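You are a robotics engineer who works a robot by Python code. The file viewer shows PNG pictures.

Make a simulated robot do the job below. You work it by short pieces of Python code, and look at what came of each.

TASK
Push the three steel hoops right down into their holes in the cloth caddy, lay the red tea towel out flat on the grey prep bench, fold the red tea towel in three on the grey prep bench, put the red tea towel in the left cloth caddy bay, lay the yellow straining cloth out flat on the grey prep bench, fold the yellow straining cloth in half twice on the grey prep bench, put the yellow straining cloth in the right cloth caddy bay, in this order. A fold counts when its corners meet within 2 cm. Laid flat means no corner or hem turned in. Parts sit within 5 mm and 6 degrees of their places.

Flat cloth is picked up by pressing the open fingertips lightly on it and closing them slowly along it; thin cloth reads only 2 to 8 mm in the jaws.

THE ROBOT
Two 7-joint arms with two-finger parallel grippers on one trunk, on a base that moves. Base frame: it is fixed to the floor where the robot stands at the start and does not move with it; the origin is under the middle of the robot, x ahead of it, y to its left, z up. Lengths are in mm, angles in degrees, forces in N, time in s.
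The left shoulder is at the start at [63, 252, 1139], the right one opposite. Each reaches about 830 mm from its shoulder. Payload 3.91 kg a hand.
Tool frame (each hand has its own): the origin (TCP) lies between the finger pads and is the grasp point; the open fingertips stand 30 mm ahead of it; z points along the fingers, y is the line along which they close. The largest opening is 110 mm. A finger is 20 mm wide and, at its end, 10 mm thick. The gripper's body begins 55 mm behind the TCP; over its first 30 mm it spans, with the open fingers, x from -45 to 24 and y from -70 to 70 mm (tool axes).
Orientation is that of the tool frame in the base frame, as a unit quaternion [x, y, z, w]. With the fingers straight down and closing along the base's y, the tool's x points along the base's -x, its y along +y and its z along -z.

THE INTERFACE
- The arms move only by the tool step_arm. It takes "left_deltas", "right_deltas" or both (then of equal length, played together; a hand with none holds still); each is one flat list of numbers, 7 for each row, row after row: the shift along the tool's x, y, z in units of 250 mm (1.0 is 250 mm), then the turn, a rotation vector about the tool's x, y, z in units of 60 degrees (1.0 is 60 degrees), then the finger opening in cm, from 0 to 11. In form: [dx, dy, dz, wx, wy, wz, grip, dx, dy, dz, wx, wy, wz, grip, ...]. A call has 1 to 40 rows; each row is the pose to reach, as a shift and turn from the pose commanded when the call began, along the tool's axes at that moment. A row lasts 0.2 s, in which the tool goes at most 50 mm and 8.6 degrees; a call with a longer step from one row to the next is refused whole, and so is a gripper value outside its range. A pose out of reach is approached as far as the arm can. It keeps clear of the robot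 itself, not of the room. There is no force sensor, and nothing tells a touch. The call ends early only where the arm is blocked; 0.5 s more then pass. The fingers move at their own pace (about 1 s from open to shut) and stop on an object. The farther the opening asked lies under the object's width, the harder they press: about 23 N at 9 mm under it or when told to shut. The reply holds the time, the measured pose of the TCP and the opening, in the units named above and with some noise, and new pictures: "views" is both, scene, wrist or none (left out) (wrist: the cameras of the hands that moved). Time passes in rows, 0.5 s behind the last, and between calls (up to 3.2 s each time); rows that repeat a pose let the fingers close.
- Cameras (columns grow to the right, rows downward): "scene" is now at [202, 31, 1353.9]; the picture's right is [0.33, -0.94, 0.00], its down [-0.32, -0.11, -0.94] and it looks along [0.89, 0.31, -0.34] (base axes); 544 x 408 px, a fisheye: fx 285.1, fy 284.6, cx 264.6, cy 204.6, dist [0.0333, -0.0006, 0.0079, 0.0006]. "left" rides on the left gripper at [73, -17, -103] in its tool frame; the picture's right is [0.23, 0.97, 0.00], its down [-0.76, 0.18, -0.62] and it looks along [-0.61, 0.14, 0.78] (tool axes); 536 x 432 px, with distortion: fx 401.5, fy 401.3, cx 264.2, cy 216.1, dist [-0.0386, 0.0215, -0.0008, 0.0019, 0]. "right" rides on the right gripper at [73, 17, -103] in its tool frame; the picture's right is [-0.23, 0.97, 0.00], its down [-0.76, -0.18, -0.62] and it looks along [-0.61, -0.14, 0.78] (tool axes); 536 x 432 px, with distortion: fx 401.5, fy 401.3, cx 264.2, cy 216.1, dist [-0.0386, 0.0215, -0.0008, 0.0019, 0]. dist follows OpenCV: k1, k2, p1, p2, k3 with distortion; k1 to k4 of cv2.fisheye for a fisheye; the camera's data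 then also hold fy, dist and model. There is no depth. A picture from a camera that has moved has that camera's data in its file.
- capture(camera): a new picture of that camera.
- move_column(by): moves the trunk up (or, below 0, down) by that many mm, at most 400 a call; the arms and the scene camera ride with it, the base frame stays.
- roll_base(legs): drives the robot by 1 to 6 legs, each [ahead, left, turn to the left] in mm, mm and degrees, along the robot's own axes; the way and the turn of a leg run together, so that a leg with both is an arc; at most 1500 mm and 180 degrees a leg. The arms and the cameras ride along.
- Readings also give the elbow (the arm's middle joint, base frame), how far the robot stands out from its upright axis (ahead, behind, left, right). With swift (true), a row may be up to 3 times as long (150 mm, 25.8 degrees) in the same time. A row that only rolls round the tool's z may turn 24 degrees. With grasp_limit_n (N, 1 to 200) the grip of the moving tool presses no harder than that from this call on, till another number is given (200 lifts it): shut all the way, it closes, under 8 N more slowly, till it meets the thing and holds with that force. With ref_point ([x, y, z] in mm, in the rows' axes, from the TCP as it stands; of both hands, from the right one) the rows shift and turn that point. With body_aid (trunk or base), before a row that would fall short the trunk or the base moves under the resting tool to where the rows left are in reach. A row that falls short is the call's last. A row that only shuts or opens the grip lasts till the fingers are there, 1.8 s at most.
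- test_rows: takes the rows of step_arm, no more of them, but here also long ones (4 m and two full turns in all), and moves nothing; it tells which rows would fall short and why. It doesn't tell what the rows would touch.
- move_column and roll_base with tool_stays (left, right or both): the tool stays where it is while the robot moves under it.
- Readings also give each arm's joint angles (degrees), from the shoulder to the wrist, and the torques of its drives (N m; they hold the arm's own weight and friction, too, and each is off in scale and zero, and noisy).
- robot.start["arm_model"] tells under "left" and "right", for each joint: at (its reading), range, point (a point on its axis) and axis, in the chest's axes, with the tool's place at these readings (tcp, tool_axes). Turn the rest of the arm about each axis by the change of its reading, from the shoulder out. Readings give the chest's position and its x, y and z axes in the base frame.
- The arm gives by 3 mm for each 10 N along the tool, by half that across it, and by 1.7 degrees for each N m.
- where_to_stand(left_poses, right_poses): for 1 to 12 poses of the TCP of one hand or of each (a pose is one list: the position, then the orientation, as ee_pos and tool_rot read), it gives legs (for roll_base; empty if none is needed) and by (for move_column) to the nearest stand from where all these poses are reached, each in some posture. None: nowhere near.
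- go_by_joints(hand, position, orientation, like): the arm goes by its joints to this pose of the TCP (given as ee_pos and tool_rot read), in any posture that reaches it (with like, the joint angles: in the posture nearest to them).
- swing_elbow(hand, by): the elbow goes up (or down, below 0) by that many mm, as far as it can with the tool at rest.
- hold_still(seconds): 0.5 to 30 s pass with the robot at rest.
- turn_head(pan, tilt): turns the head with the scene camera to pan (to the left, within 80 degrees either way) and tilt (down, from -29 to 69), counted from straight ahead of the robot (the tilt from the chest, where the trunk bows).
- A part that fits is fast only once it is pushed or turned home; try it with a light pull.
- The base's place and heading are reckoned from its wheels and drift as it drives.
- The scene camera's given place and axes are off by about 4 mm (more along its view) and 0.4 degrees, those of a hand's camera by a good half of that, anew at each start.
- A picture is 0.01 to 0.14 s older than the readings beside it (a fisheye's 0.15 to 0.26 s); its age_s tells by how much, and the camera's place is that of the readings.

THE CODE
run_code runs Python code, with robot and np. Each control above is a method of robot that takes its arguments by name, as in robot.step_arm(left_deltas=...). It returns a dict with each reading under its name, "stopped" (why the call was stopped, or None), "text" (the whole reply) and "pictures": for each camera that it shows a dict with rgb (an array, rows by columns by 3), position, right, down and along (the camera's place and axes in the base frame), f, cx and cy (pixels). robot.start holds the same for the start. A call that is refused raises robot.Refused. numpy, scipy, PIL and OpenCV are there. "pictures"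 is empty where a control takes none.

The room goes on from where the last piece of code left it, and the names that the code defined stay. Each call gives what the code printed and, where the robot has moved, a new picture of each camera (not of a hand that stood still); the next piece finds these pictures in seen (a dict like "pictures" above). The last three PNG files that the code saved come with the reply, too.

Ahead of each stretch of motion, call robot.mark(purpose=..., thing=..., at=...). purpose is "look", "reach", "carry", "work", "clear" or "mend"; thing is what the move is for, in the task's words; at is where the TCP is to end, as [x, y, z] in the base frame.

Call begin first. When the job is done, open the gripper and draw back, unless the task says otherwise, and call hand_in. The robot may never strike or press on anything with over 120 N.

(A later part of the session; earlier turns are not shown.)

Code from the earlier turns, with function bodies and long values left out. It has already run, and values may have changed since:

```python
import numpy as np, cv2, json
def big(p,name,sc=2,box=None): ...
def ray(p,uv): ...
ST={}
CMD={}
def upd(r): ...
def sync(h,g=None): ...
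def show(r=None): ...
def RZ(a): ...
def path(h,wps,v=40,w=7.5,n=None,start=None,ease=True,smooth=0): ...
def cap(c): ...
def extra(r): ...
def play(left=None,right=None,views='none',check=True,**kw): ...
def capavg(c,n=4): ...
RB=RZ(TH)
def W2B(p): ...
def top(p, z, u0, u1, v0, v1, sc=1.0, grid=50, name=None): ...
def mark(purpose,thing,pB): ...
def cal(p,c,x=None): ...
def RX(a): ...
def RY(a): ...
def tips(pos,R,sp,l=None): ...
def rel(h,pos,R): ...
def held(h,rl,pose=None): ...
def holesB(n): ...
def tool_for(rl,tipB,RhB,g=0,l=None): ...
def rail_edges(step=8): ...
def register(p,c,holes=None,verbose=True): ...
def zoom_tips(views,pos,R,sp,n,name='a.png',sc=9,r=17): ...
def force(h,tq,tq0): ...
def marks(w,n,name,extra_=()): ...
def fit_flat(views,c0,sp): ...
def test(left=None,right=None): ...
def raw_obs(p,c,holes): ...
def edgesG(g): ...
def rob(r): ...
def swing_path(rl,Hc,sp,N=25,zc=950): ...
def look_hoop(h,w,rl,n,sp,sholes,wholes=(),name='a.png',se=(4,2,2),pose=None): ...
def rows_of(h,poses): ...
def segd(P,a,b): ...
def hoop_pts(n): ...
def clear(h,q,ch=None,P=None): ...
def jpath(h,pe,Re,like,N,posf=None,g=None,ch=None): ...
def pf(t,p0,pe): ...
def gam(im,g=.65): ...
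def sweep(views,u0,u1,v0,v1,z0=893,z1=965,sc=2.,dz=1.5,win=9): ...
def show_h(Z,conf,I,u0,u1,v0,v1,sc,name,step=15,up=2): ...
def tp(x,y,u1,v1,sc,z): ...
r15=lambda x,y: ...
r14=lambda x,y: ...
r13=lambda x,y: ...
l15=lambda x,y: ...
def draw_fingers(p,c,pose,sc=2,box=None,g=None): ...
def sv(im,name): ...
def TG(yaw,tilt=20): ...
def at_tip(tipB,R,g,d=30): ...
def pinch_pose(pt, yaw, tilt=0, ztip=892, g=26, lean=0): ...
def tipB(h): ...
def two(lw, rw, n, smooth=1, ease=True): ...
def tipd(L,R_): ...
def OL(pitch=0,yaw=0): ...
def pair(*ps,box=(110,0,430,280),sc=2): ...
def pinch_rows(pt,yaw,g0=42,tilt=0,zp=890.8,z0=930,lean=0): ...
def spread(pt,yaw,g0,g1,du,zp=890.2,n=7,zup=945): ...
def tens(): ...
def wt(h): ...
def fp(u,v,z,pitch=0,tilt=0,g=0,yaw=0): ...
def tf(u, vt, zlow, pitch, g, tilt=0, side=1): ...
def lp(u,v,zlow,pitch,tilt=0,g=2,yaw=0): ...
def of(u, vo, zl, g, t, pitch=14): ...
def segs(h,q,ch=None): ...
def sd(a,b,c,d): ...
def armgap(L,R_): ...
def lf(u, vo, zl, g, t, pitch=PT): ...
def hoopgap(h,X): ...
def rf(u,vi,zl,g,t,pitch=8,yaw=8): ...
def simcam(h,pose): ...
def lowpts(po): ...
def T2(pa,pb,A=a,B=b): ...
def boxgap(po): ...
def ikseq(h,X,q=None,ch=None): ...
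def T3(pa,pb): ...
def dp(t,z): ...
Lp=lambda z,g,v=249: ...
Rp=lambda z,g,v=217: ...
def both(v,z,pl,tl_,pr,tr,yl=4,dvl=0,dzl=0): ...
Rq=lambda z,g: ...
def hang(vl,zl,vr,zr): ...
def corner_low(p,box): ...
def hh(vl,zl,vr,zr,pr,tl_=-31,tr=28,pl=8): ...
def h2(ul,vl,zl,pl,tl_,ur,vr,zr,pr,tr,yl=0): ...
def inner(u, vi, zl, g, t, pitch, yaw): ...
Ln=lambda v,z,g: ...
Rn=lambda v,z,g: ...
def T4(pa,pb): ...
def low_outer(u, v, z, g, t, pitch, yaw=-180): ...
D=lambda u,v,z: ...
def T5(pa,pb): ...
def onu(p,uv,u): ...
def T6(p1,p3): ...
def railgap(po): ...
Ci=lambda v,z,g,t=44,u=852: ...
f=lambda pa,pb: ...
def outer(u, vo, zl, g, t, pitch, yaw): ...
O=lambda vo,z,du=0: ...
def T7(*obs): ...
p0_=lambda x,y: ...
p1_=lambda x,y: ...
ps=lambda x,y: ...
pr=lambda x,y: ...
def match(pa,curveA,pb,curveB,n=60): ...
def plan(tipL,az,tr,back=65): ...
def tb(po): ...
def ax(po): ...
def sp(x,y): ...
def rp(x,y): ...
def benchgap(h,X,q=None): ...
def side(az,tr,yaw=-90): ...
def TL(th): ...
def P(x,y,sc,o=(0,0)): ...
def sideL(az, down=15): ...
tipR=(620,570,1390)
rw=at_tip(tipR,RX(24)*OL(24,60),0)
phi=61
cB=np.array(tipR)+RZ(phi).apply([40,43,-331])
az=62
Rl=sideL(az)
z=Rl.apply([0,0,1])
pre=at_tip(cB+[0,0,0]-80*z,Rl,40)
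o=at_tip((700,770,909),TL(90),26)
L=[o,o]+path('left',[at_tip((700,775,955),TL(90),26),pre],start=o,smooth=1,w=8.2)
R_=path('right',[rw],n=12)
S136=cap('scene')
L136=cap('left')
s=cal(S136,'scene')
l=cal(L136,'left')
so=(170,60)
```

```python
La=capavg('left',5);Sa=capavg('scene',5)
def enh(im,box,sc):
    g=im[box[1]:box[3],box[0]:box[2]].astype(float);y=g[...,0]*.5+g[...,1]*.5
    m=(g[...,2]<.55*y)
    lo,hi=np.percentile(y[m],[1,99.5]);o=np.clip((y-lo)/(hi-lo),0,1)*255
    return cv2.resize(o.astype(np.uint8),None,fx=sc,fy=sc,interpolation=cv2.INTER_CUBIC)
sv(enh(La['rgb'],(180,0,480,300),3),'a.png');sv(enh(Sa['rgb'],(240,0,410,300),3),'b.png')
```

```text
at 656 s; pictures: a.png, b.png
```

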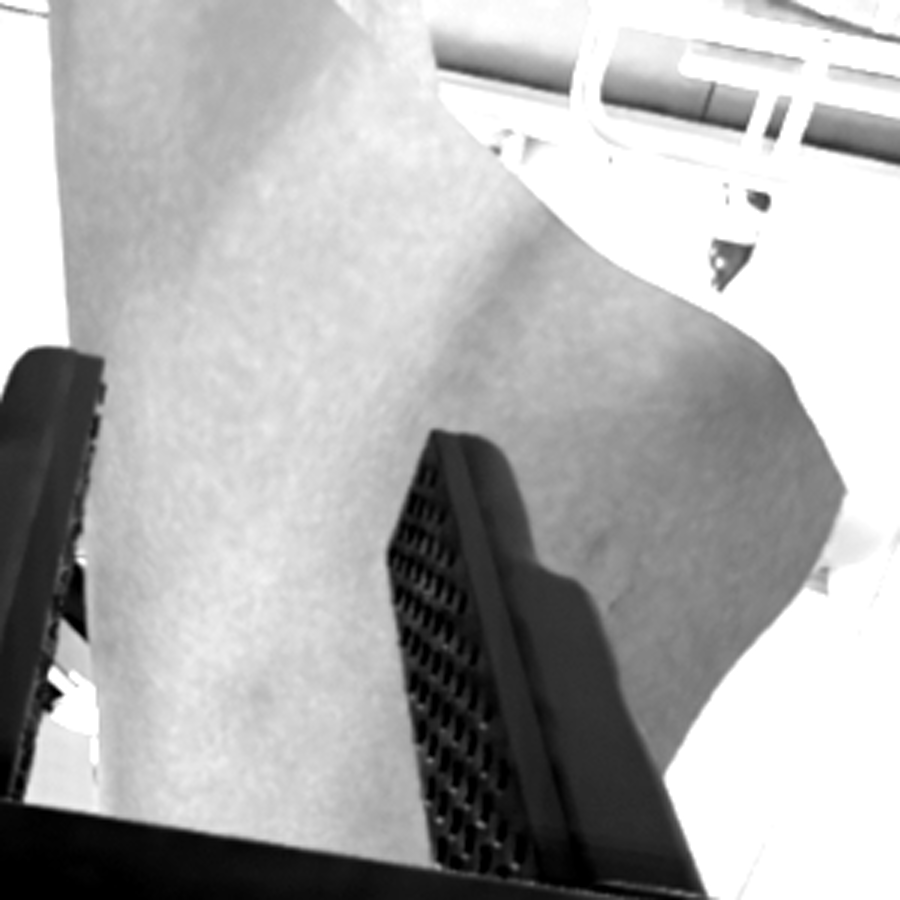

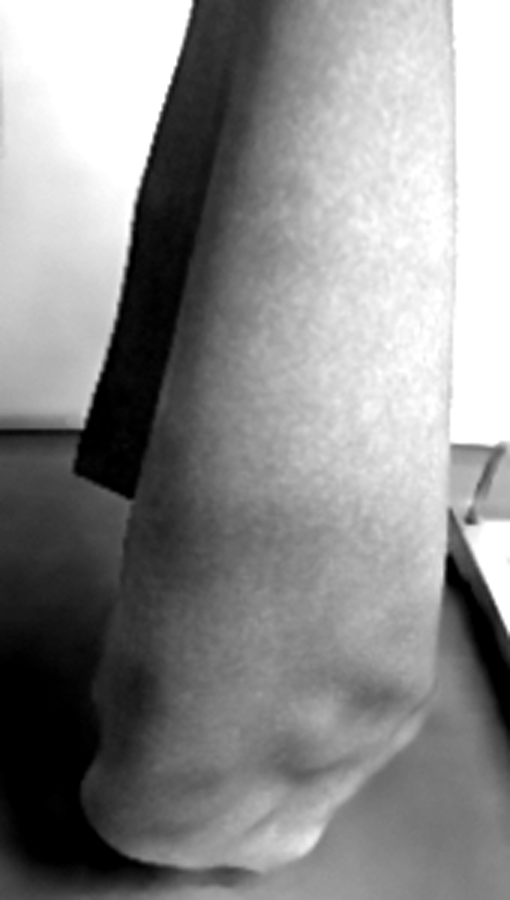

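```python
cB=np.array([708,627,1072.]);Rl=sideL(73,15);z=Rl.apply([0,0,1]);up_=-Rl.apply([1,0,0])
g=cB+19*z+12*up_
X=path('left',[at_tip(g-56*z,Rl,36),at_tip(g,Rl,30)],v=24,w=5,smooth=1)
print(g.round(),test(X,None),[tb(x).tolist() for x in X],benchgap('left',X))
mark('reach','yellow straining cloth corner',g)
r=play(X,None)
S137=cap('scene');L137=cap('left')
big(gam(S137['rgb'],.7),'a.png',5,box=(190,80,340,220));big(gam(L137['rgb'],.7),'c.png',2)
```

```text
[ 702.  606. 1079.] every row is in reach [[652.0, 688.0, 1082.0], [671.0, 679.0, 1085.0], [694.0, 669.0, 1089.0], [710.0, 656.0, 1091.0], [711.0, 638.0, 1087.0], [706.0, 620.0, 1082.0], [702.0, 606.0, 1079.0]] ([70, 72, 77, 78, 74, 68, 64], [[506.0, 937.0, 1023.0]])
at 658 s; pictures: scene, left, a.png, c.png
```

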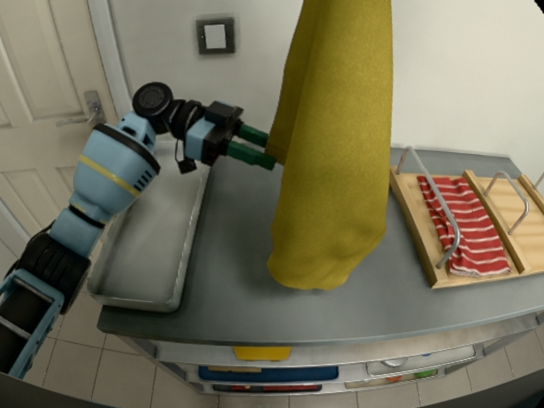

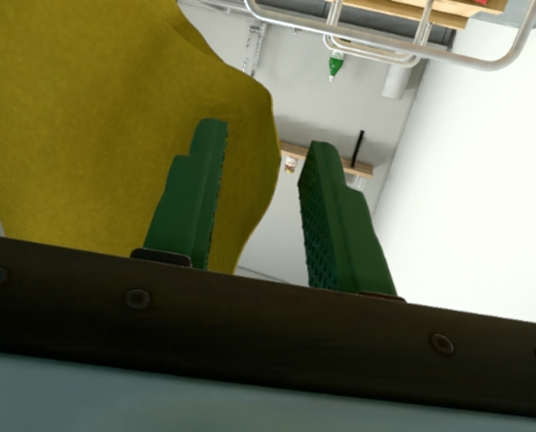

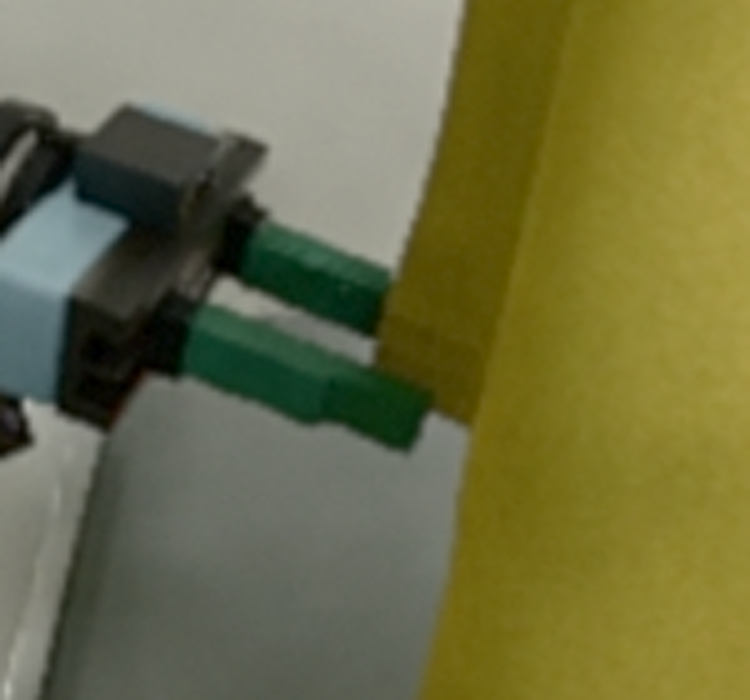

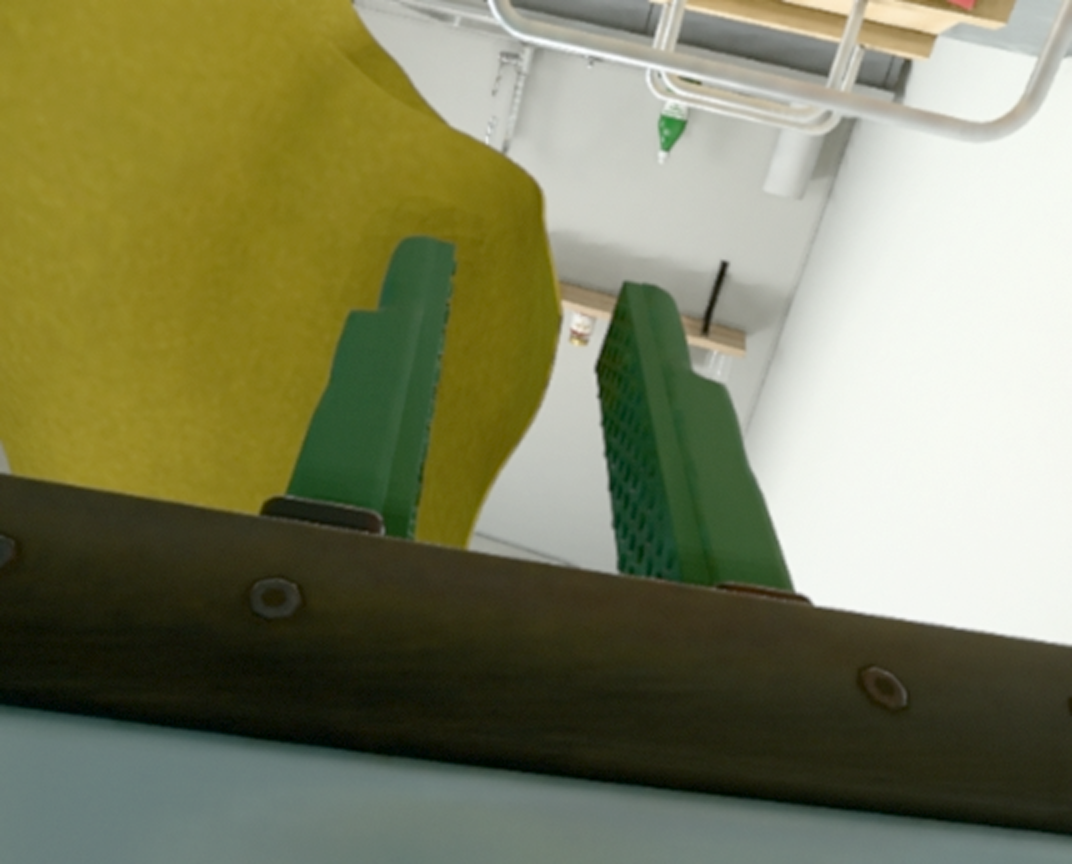

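```python
p,R,_=CMD['left']
r=play([(p,R,15),(p,R,0),(p,R,0)],None)
print(ST['left_finger_gap'],ST['right_finger_gap'])
lw=[at_tip((705,680,1220),RZ(-8)*RX(-42)*OL(12,-90),0),fp(700,705,1335,26,-5,0,-90)]
rw=[at_tip((650,490,1385),RX(14)*OL(26,-15),0),fp(700,390,1335,26,5,0,-90)]
L,R_=two(lw,rw,[10,10])
print(test(L,R_));print(armgap(L,R_));print(tipd(L,R_))
L138=cap('left');big(gam(L138['rgb'],.7),'c.png',1.5)
```

```text
1.9 1.8
every row is in reach
[(288, 0), (279, 0), (267, 0), (256, 0), (246, 0), (237, 0), (229, 0), (222, 0), (217, 0), (212, 0), (209, 0), (204, 0), (199, 0), (195, 0), (193, 0), (193, 0), (190, 0), (182, 0), (176, 0), (173, 0), (171, 0), (174, 0)]
[318. 310. 300. 290. 280. 273. 266. 261. 258. 257. 257. 256. 256. 258. 262. 267. 274. 282. 292. 302. 311. 315.]
at 660 s; pictures: scene, left, c.png
```

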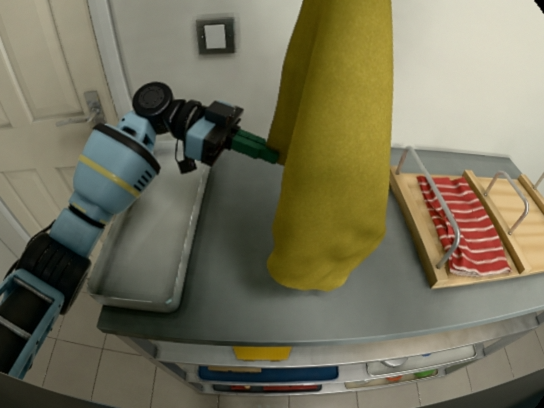

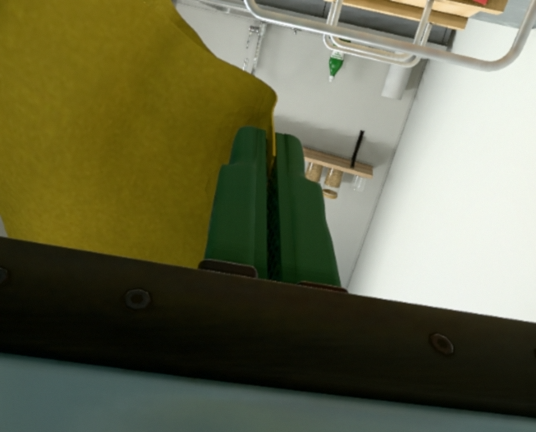

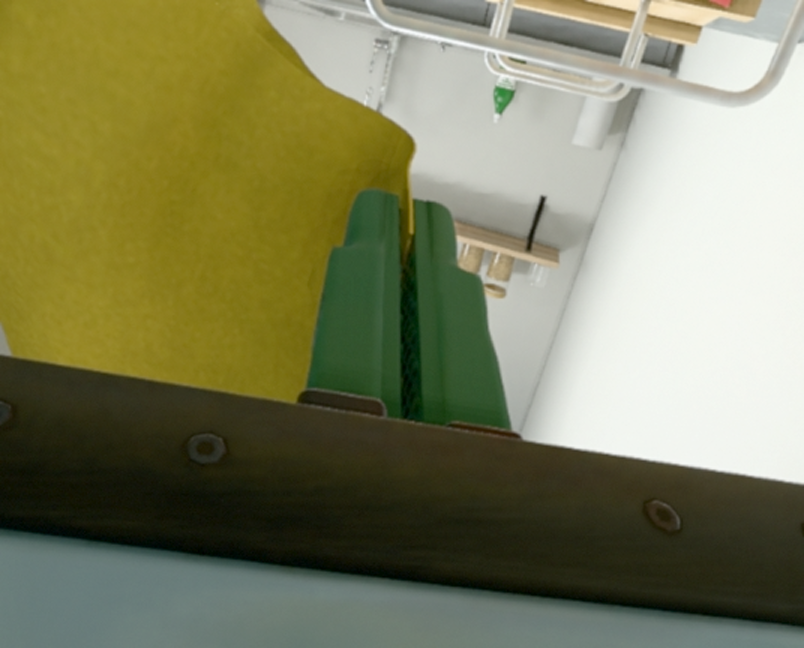

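```python
lw=[at_tip((710,705,1220),RZ(-8)*RX(-42)*OL(12,-90),0),fp(720,730,1335,26,-5,0,-90)]
rw=[at_tip((660,510,1385),RX(14)*OL(26,-15),0),fp(720,415,1335,26,5,0,-90)]
L,R_=two(lw,rw,[10,10])
mark('work','yellow straining cloth',(720,730,1335))
r=play(L,R_)
print(ST['left_finger_gap'],ST['right_finger_gap'])
```

```text
1.9 1.8
at 665 s; pictures: scene, right, left
```

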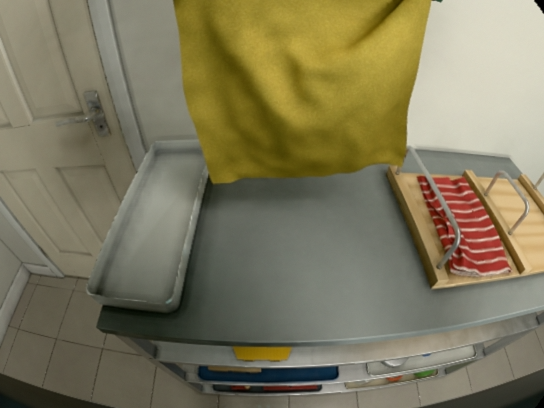

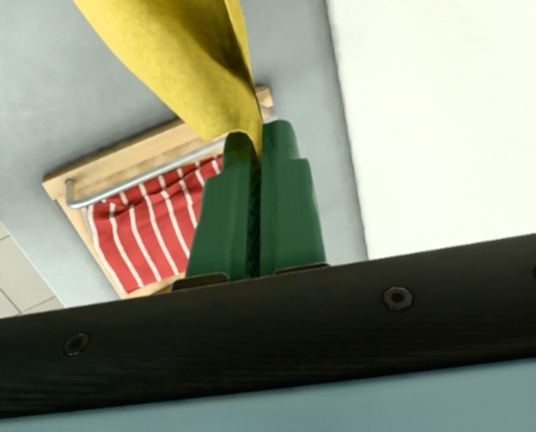

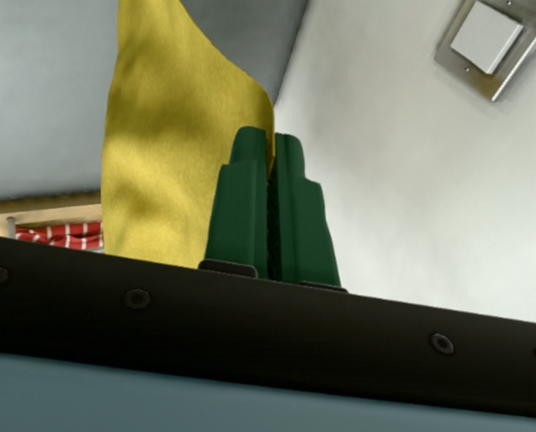

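```python
S139=cap('scene');L139=cap('left');R139=cap('right')
big(gam(S139['rgb'],.7),'a.png',2);big(gam(R139['rgb'],.7),'b.png',1.3);big(gam(L139['rgb'],.7),'c.png',1.3)
```

```text
at 667 s; pictures: a.png, b.png, c.png
```

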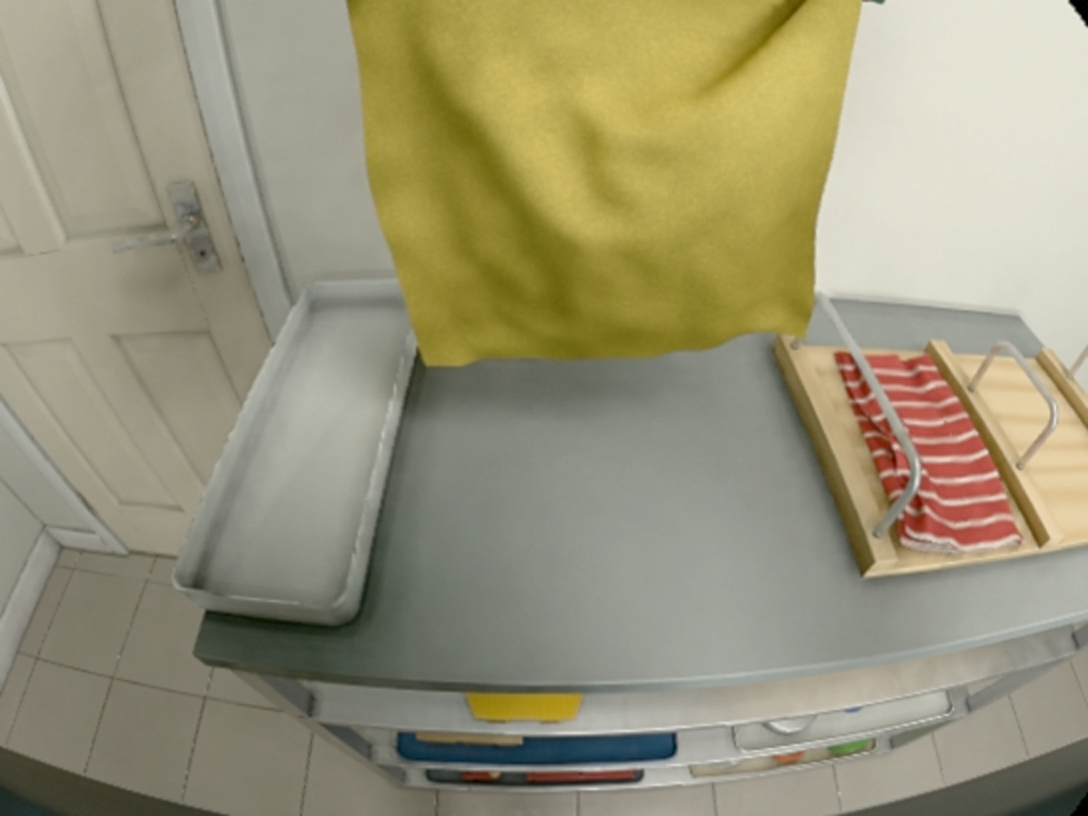

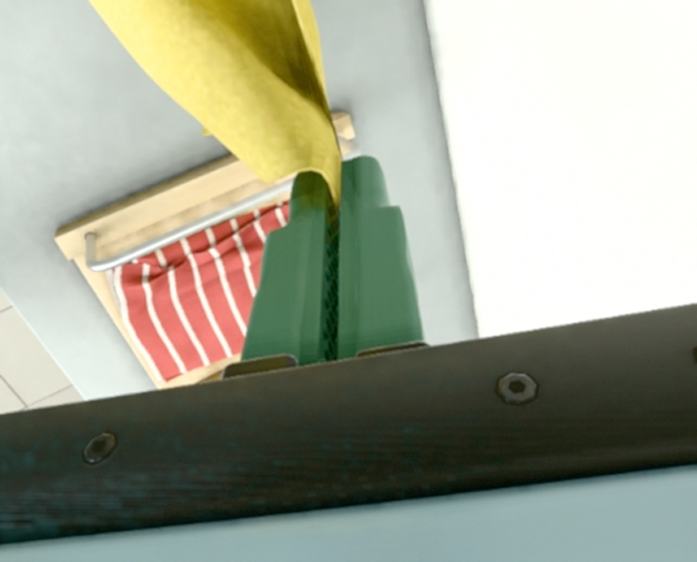

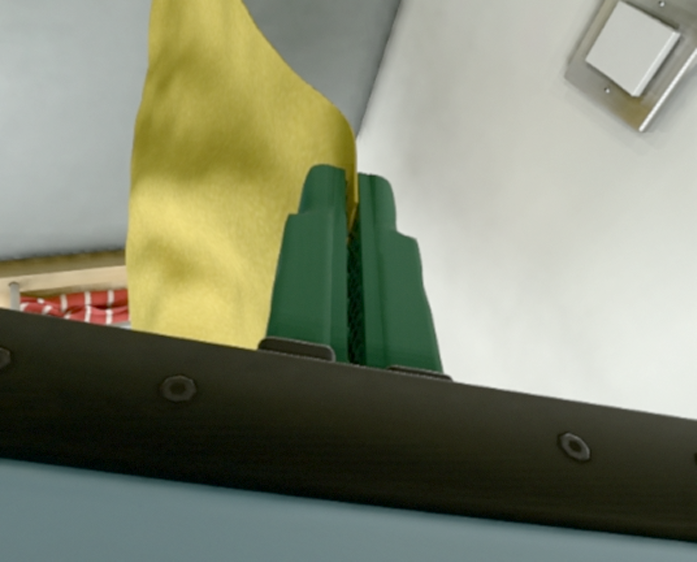

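```python
s=cal(S139,'scene')
def onu(p,uv,u):
    o=W2B(p['position']);d=RB.inv().apply(ray(p,uv));return o+d*(u-o[0])/d[0]
for q in[(426,365),(808,338),(600,358),(350,0),(368,180),(862,0),(820,210)]:
    print(q,[onu(s,P(*q,2),u).round().tolist() for u in(700,720,740)])
print(T7((s,P(808,338,2)),(cal(R139,'right'),P(204,134,1.3))))
```

```text
(426, 365) [[700.0, 714.0, 1023.0], [720.0, 719.0, 1006.0], [740.0, 724.0, 988.0]]
(808, 338) [[700.0, 390.0, 1059.0], [720.0, 376.0, 1044.0], [740.0, 363.0, 1028.0]]
(600, 358) [[700.0, 569.0, 1032.0], [720.0, 565.0, 1014.0], [740.0, 562.0, 997.0]]
(350, 0) [[700.0, 732.0, 1311.0], [720.0, 737.0, 1309.0], [740.0, 743.0, 1307.0]]
(368, 180) [[700.0, 736.0, 1191.0], [720.0, 742.0, 1183.0], [740.0, 748.0, 1174.0]]
(862, 0) [[700.0, 427.0, 1329.0], [720.0, 416.0, 1328.0], [740.0, 405.0, 1328.0]]
(820, 210) [[700.0, 419.0, 1179.0], [720.0, 407.0, 1170.0], [740.0, 395.0, 1160.0]]
([718.0, 379.0, 1045.0], [[-0.5, -0.1], [-0.0, 0.9]])
at 667 s; pictures: none, as the robot has not moved
```

```python
lw=[fp(875,718,1272,38,-3,0,-90)];rw=[fp(875,392,1272,38,3,0,-90)]
L,R_=two(lw,rw,[8])
print(test(L,R_),min(hoopgap('right',R_)))
mark('work','yellow straining cloth',(875,718,1272))
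r=play(L,R_)
```

```text
every row is in reach 244
at 670 s; pictures: scene, right, left
```

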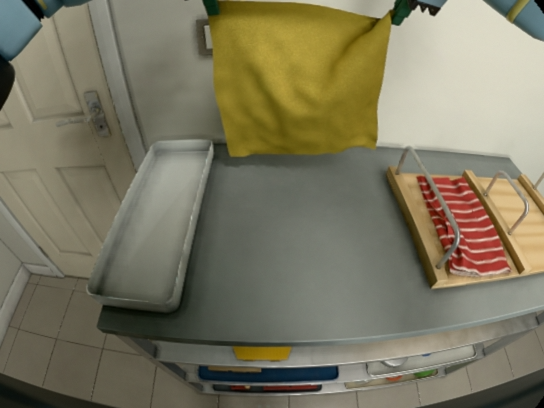

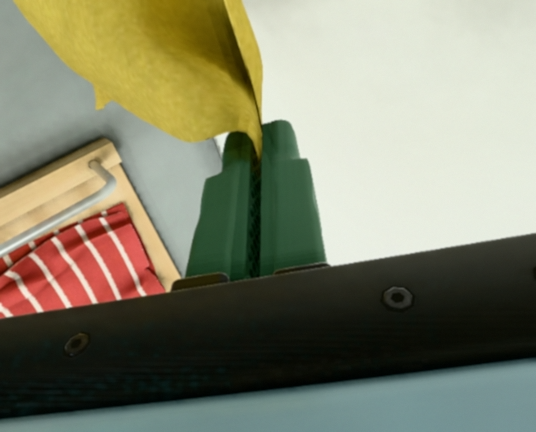

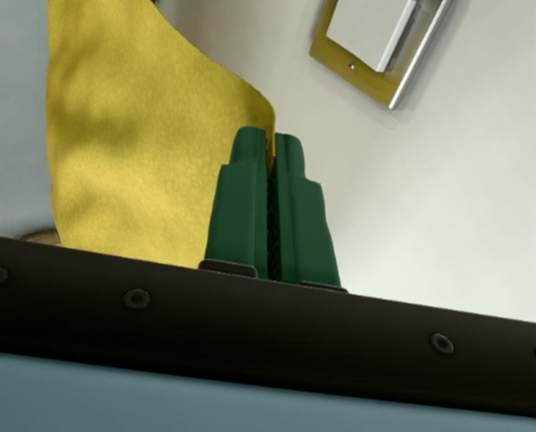

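```python
S140=cap('scene');L140=cap('left');R140=cap('right')
big(gam(S140['rgb'],.7),'a.png',4,box=(170,0,440,220));big(gam(R140['rgb'],.7),'b.png',1.3);big(gam(L140['rgb'],.7),'c.png',1.3)
print(ST['left_finger_gap'],ST['right_finger_gap'])
```

```text
1.9 1.8
at 672 s; pictures: a.png, b.png, c.png
```

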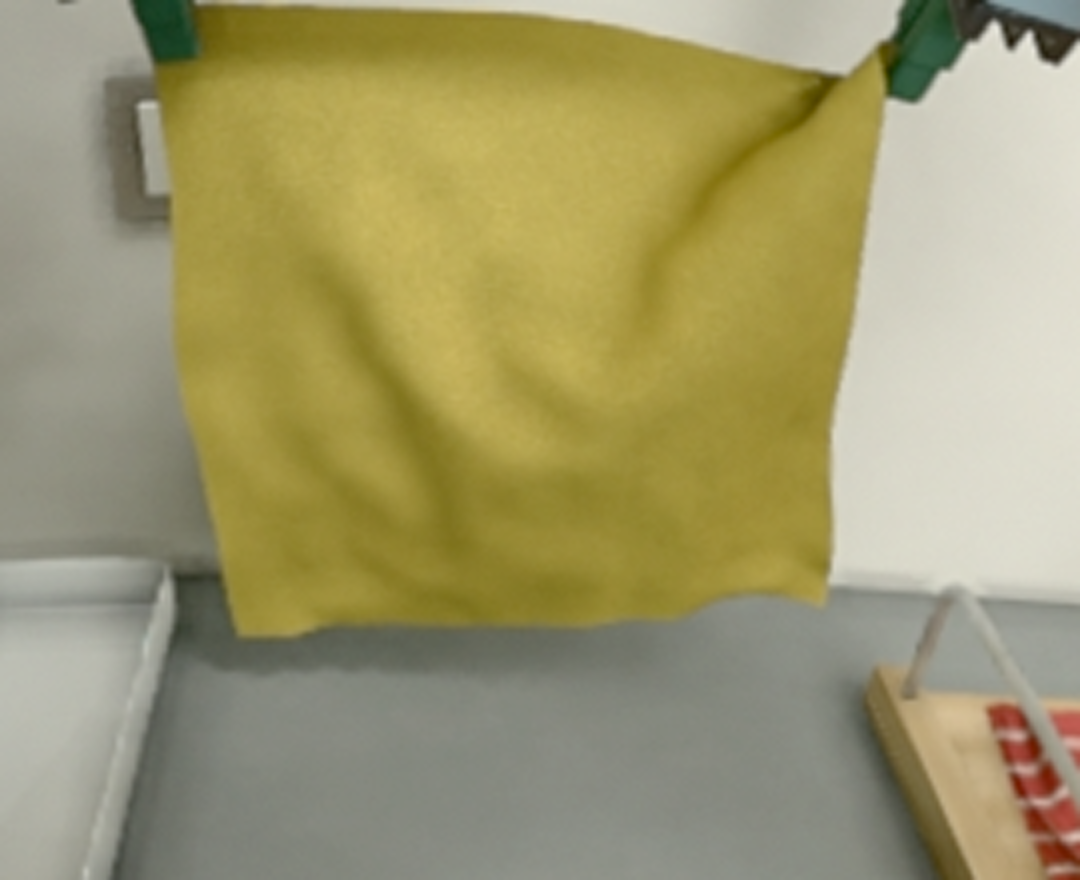

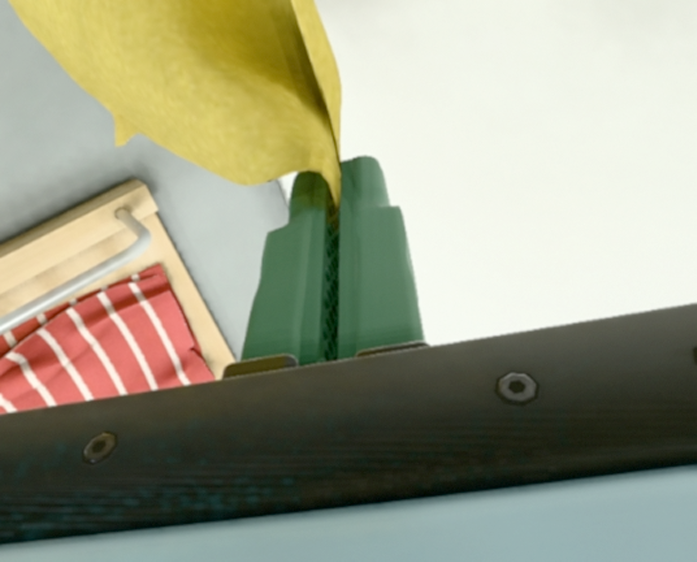

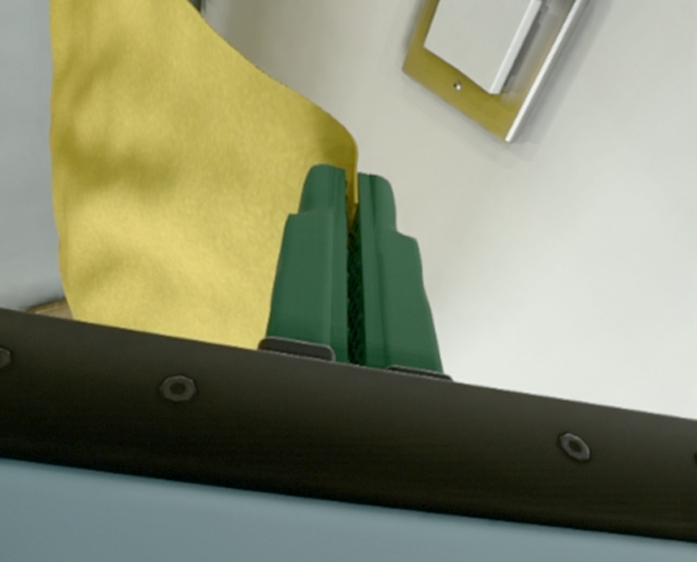

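```python
def lay(yend=55,pe=25,te=16):
    lw=[fp(912,718,1260,45,-3,0,-90),fp(878,718,1213,42,-3,0,-90),fp(720,718,1065,38,-3,0,-90),fp(590,718,968,38,-3,0,-90),fp(528,718,932,38,-3,0,-90)]
    rw=[fp(912,394,1260,45,8,0,-66),fp(878,394,1213,42,12,0,-42),fp(720,394,1065,34,16,0,15),fp(590,394,968,28,te,0,yend-10),fp(528,394,932,pe,te,0,yend)]
    return two(lw,rw,[4,4,8,6,4])
for ye in(55,45,35,25):
    L,R_=lay(ye)
    t=test(L,R_);print(ye,t[:260]);print('  ',min(hoopgap('right',R_)),min(boxgap(x) for x in R_),min(armgap(L,R_)),ikseq('right',R_)[0].round(),benchgap('right',R_[-3:]),benchgap('left',L[-3:]))
```

```text
55 left hand would fall short: row 26, 27, 28 (row 26: joint 4 at its end (1 is at the shoulder); short by 9.0 mm and 0.0 degrees; the last pose is in reach with the trunk moved by 50.0 mm; with body_aid the robot looks for a place from which the rows are in reac
   12 23 (176, 0) [ 105.   76.  -93.  144. -114.   63. -160.] ([62, 56, 52], [[327.0, 57.0, 1162.0]]) ([56, 49, 45], [[516.0, 1002.0, 1097.0]])
45 left hand would fall short: row 26, 27, 28 (row 26: joint 4 at its end (1 is at the shoulder); short by 9.0 mm and 0.0 degrees; the last pose is in reach with the trunk moved by 50.0 mm; with body_aid the robot looks for a place from which the rows are in reac
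   12 23 (176, 0) [ 105.   76.  -93.  144. -114.   63. -150.] ([62, 56, 52], [[327.0, 57.0, 1162.0]]) ([56, 49, 45], [[516.0, 1002.0, 1097.0]])
35 left hand would fall short: row 26, 27, 28 (row 26: joint 4 at its end (1 is at the shoulder); short by 9.0 mm and 0.0 degrees; the last pose is in reach with the trunk moved by 50.0 mm; with body_aid the robot looks for a place from which the rows are in reac
   13 24 (176, 0) [ 104.   76.  -92.  144. -114.   63. -140.] ([62, 56, 52], [[327.0, 57.0, 1161.0]]) ([56, 49, 45], [[516.0, 1002.0, 1097.0]])
25 left hand would fall short: row 26, 27, 28 (row 26: joint 4 at its end (1 is at the shoulder); short by 9.0 mm and 0.0 degrees; the last pose is in reach with the trunk moved by 50.0 mm; with body_aid the robot looks for a place from which the rows are in reac
   13 23 (176, 0) [ 104.   76.  -92.  144. -114.   63. -130.] ([62, 56, 52], [[327.0, 57.0, 1160.0]]) ([56, 49, 45], [[516.0, 1002.0, 1097.0]])
at 672 s; pictures: scene
```

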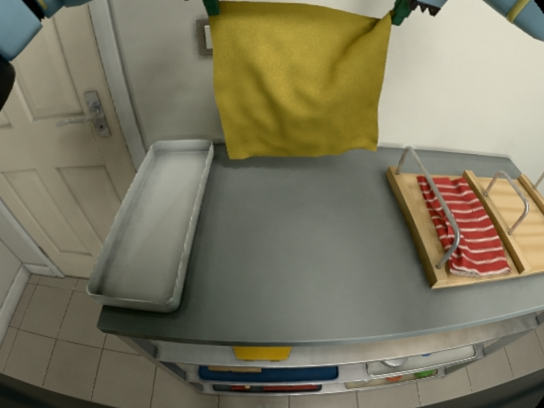

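```python
mark('work','yellow straining cloth',(875,718,1342))
r=upd(robot.move_column(by=70));print(extra(r))
sync('left');sync('right');CMD['right'][2]=0;CMD['left'][2]=0
print(tipB('left').round(),tipB('right').round())
def lay(yend=55,pe=22,te=12,ue=540):
    lw=[fp(915,718,1262,50,-3,0,-90),fp(885,718,1213,46,-3,0,-90),fp(730,718,1065,40,-3,0,-90),fp(600,718,968,38,-3,0,-90),fp(ue,718,932,38,-3,0,-90)]
    rw=[fp(915,394,1262,48,8,0,-62),fp(885,394,1213,44,12,0,-38),fp(730,394,1065,34,14,0,18),fp(600,394,968,26,te,0,yend-8),fp(ue,394,932,pe,te,0,yend)]
    return two(lw,rw,[5,4,8,6,4])
for ye in(55,45):
    L,R_=lay(ye)
    t=test(L,R_);print(ye,t[:560]);print('  ',min(hoopgap('right',R_)),min(boxgap(x) for x in R_),min(armgap(L,R_)),ikseq('right',R_)[0].round(),benchgap('right',R_[-3:]),benchgap('left',L[-3:]))
```

```text
[]
[ 876.  716. 1337.] [ 879.  395. 1335.]
55 every row is in reach
   18 20 (172, 0) [  95.   65. -111.  134. -130.   57. -152.] ([66, 60, 57], [[354.0, 89.0, 1257.0]]) ([56, 50, 46], [[378.0, 1026.0, 1033.0]])
45 every row is in reach
   14 20 (172, 0) [  94.   65. -109.  134. -130.   58. -142.] ([66, 60, 57], [[351.0, 87.0, 1250.0]]) ([56, 50, 46], [[378.0, 1026.0, 1033.0]])
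at 675 s; pictures: scene, right, left
```

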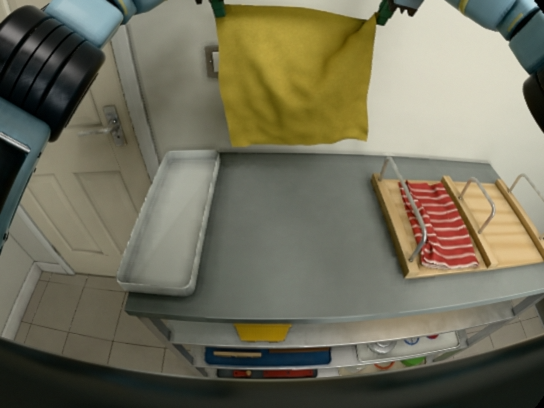

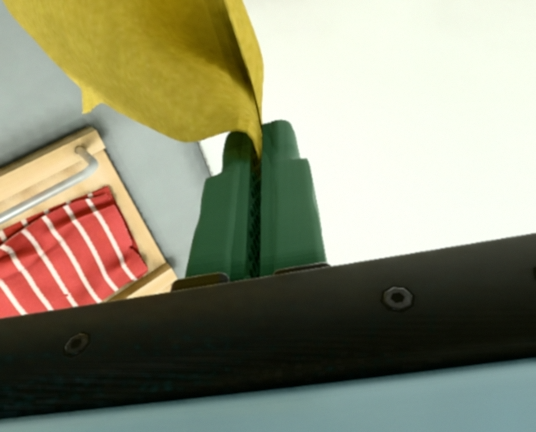

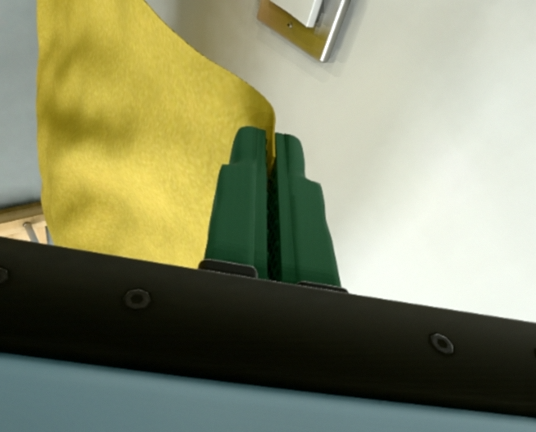

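```python
vl,vr=724,401
lw=[fp(915,vl,1262,50,-3,0,-90),fp(885,vl,1213,46,-3,0,-90),fp(730,vl,1065,40,-3,0,-90)]
rw=[fp(915,vr,1262,48,8,0,-62),fp(885,vr,1213,44,12,0,-38),fp(730,vr,1065,34,14,0,18)]
L,R_=two(lw,rw,[5,4,8])
mark('work','yellow straining cloth',(540,724,932))
r=play(L,R_)
print(W2B(ST['right_elbow']).round(),ST['right_joint angles'])
S141=cap('scene');big(gam(S141['rgb'],.7),'a.png',4,box=(170,50,440,260))
```

```text
[ 397.  127. 1265.] [103.8, 53.1, -96.5, 107.1, -112.0, 56.3, -131.8]
at 680 s; pictures: scene, right, left, a.png
```

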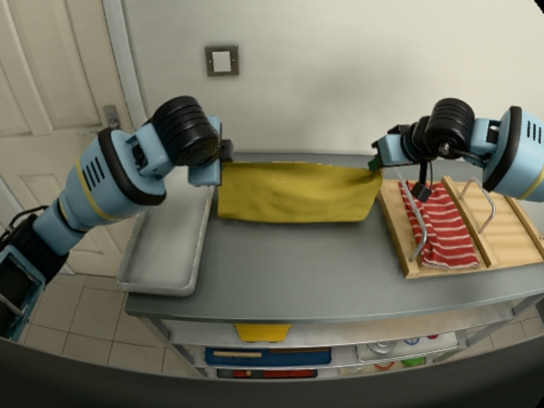

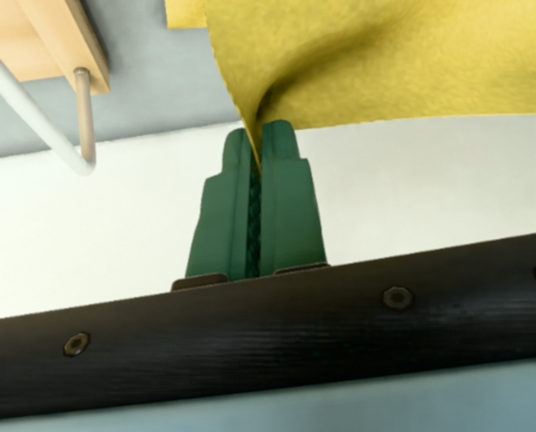

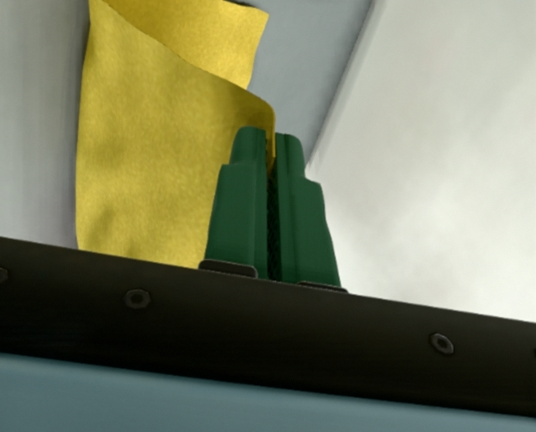

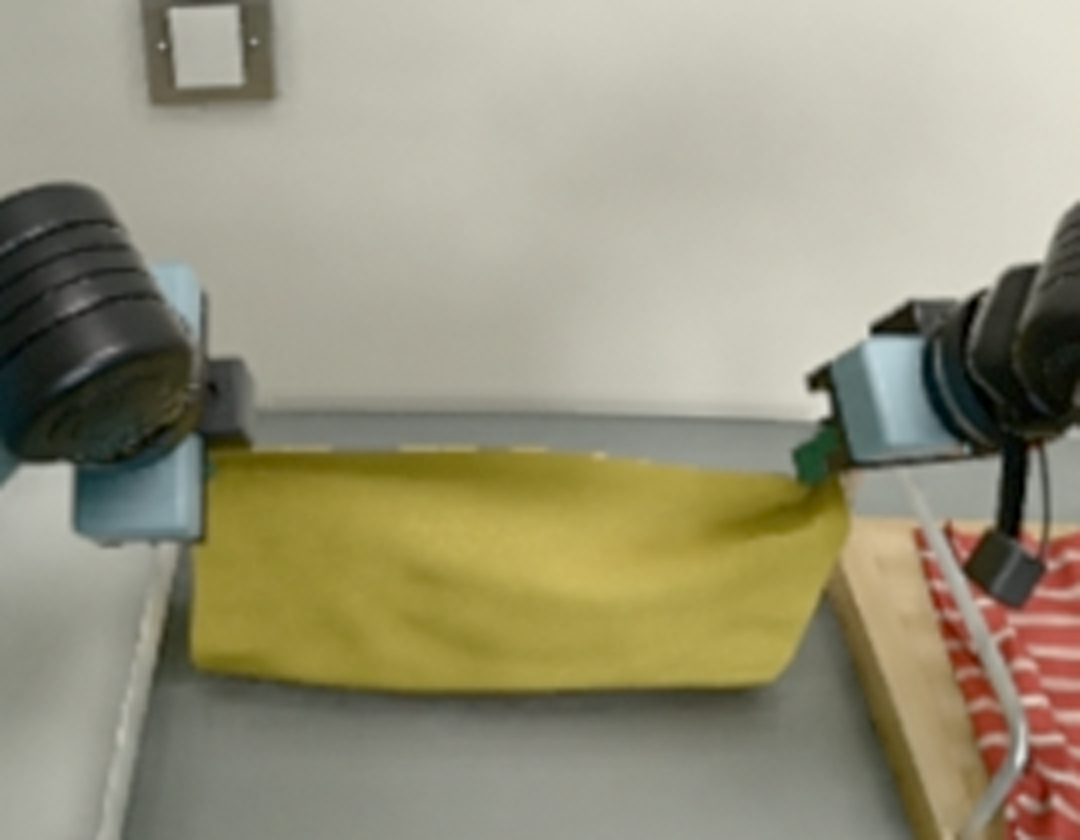

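```python
lw=[fp(600,vl,968,38,-3,0,-90),fp(540,vl,928,38,-3,0,-90)]
rw=[fp(600,vr,968,28,12,0,52),fp(540,vr,928,24,12,0,62)]
L,R_=two(lw,rw,[6,4])
print(min(hoopgap('right',R_)),min(boxgap(x) for x in R_),test(L,R_))
r=play(L,R_)
print(W2B(ST['right_elbow']).round(),ST['right_joint angles'])
S142=cap('scene');R142=cap('right');L142=cap('left');big(gam(S142['rgb'],.7),'a.png',4,box=(170,130,440,330))
top(cal(S142,'scene'),893,460,1000,320,800,sc=1.8,name='b.png')
```

```text
26 25 every row is in reach
[ 340.   87. 1223.] [94.6, 64.4, -112.0, 135.1, -135.5, 56.9, -154.3]
at 683 s; pictures: scene, right, left, a.png, b.png
```

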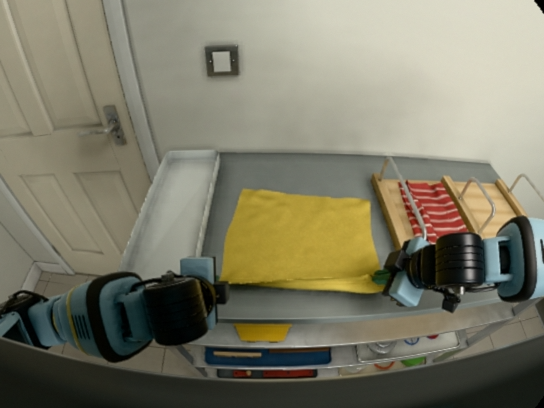

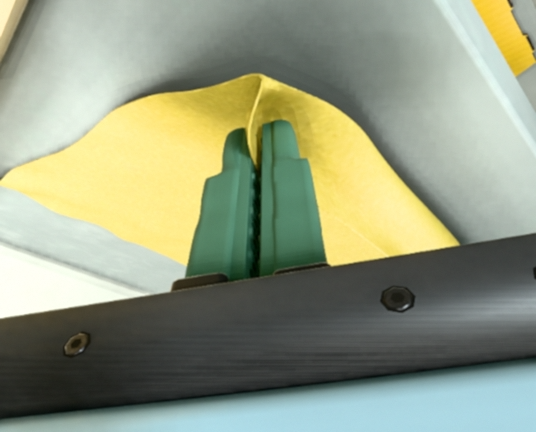

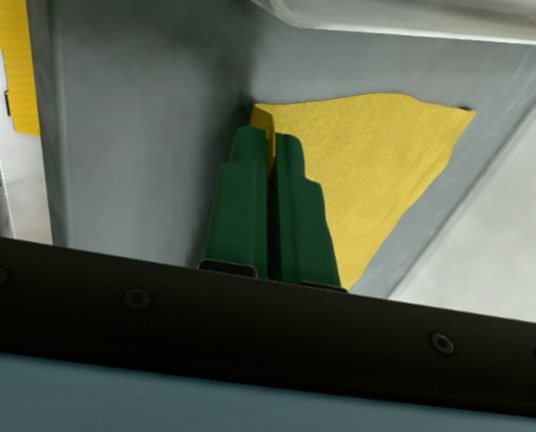

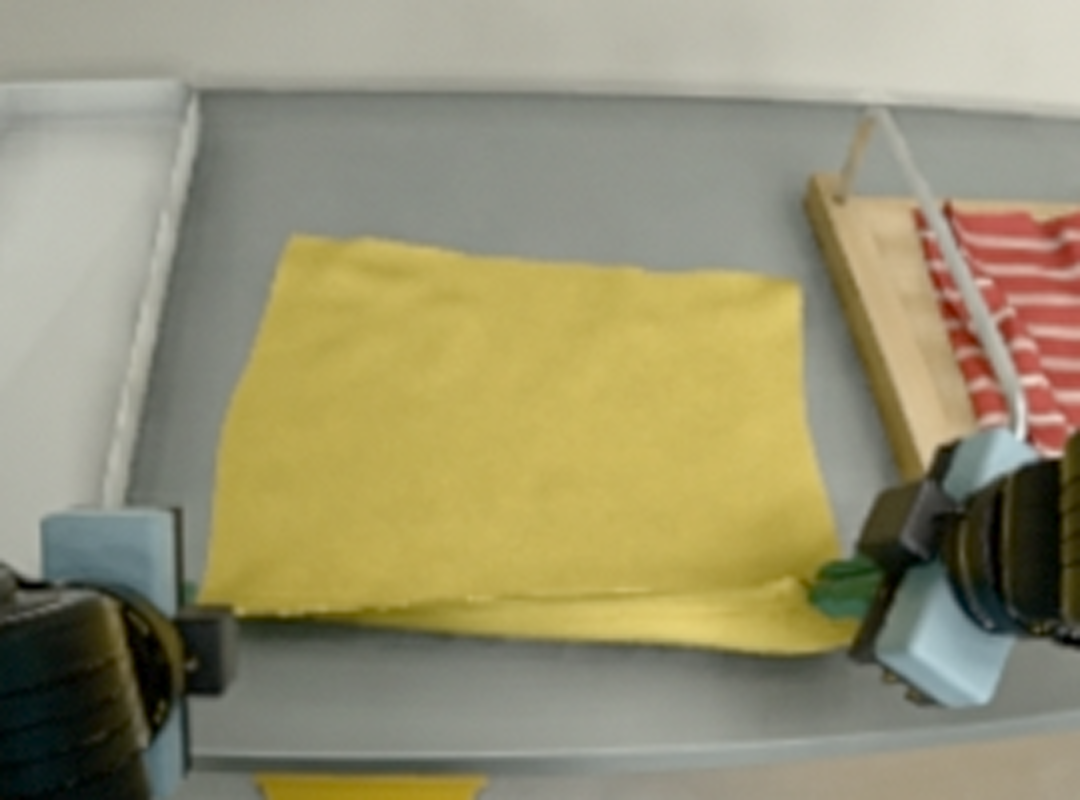

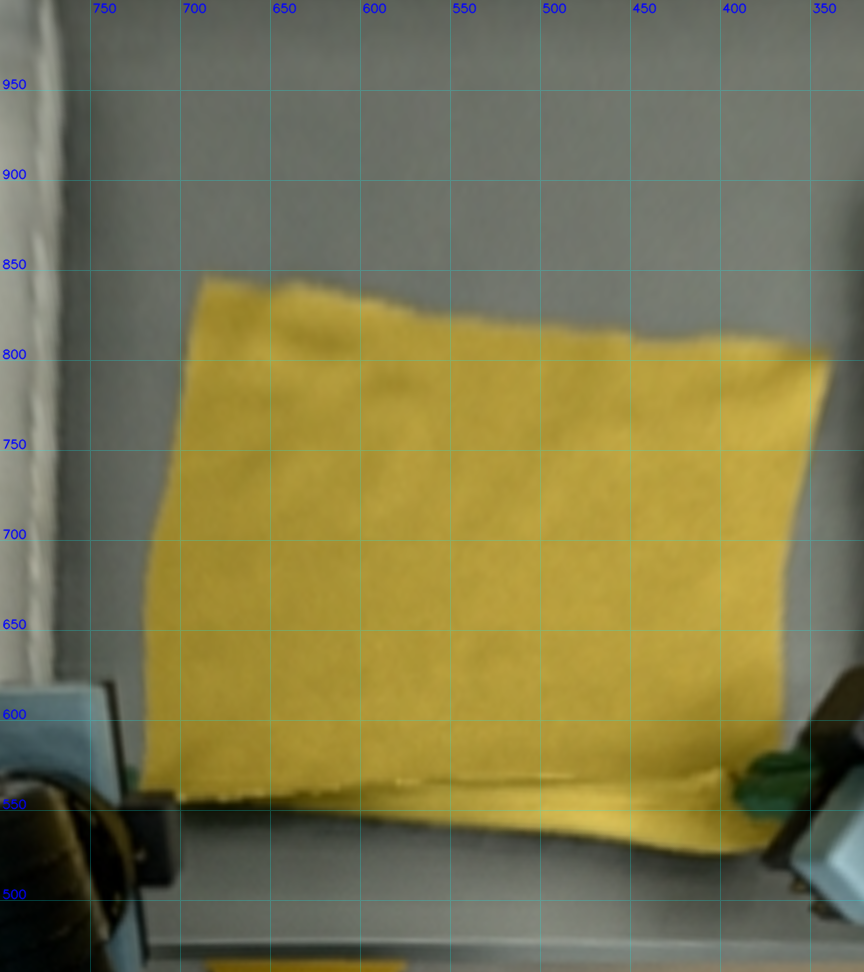

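```python
lw=[fp(513,726,905,31,-2,0,-90)]
rw=[fp(484,400,909,9,12,0,68)]
L,R_=two(lw,rw,[4])
L+=[fp(512,726,906,31,-2,16,-90),fp(510,726,908,31,-2,20,-90)]+path('left',[fp(494,728,935,22,-2,22,-90),fp(500,740,990,12,-2,30,-90)],start=fp(510,726,908,31,-2,20,-90),v=20)
R_+=[fp(483,400,909,9,12,14,68),fp(478,400,909,8,12,20,68)]+path('right',[fp(458,400,914,0,12,22,66),fp(470,395,990,0,10,30,50)],start=fp(478,400,909,8,12,20,68),v=20)
print(test(L,R_),min(hoopgap('right',R_)),len(L),len(R_))
```

```text
every row is in reach 33 14 14
at 683 s; pictures: scene
```

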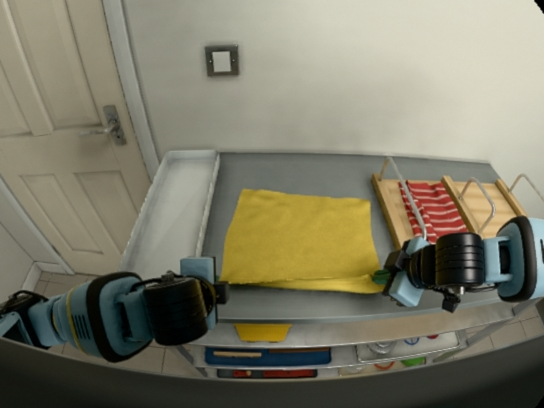

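```python
mark('work','yellow straining cloth',(513,726,905))
r=play(L[:6],R_[:6])
mark('clear','yellow straining cloth',(500,740,990))
r=play(L[6:],R_[6:])
S143=cap('scene');big(gam(S143['rgb'],.7),'a.png',4,box=(170,130,440,350))
top(cal(S143,'scene'),893,420,920,300,800,sc=1.8,name='b.png')
```

```text
at 687 s; pictures: scene, right, left, a.png, b.png
```

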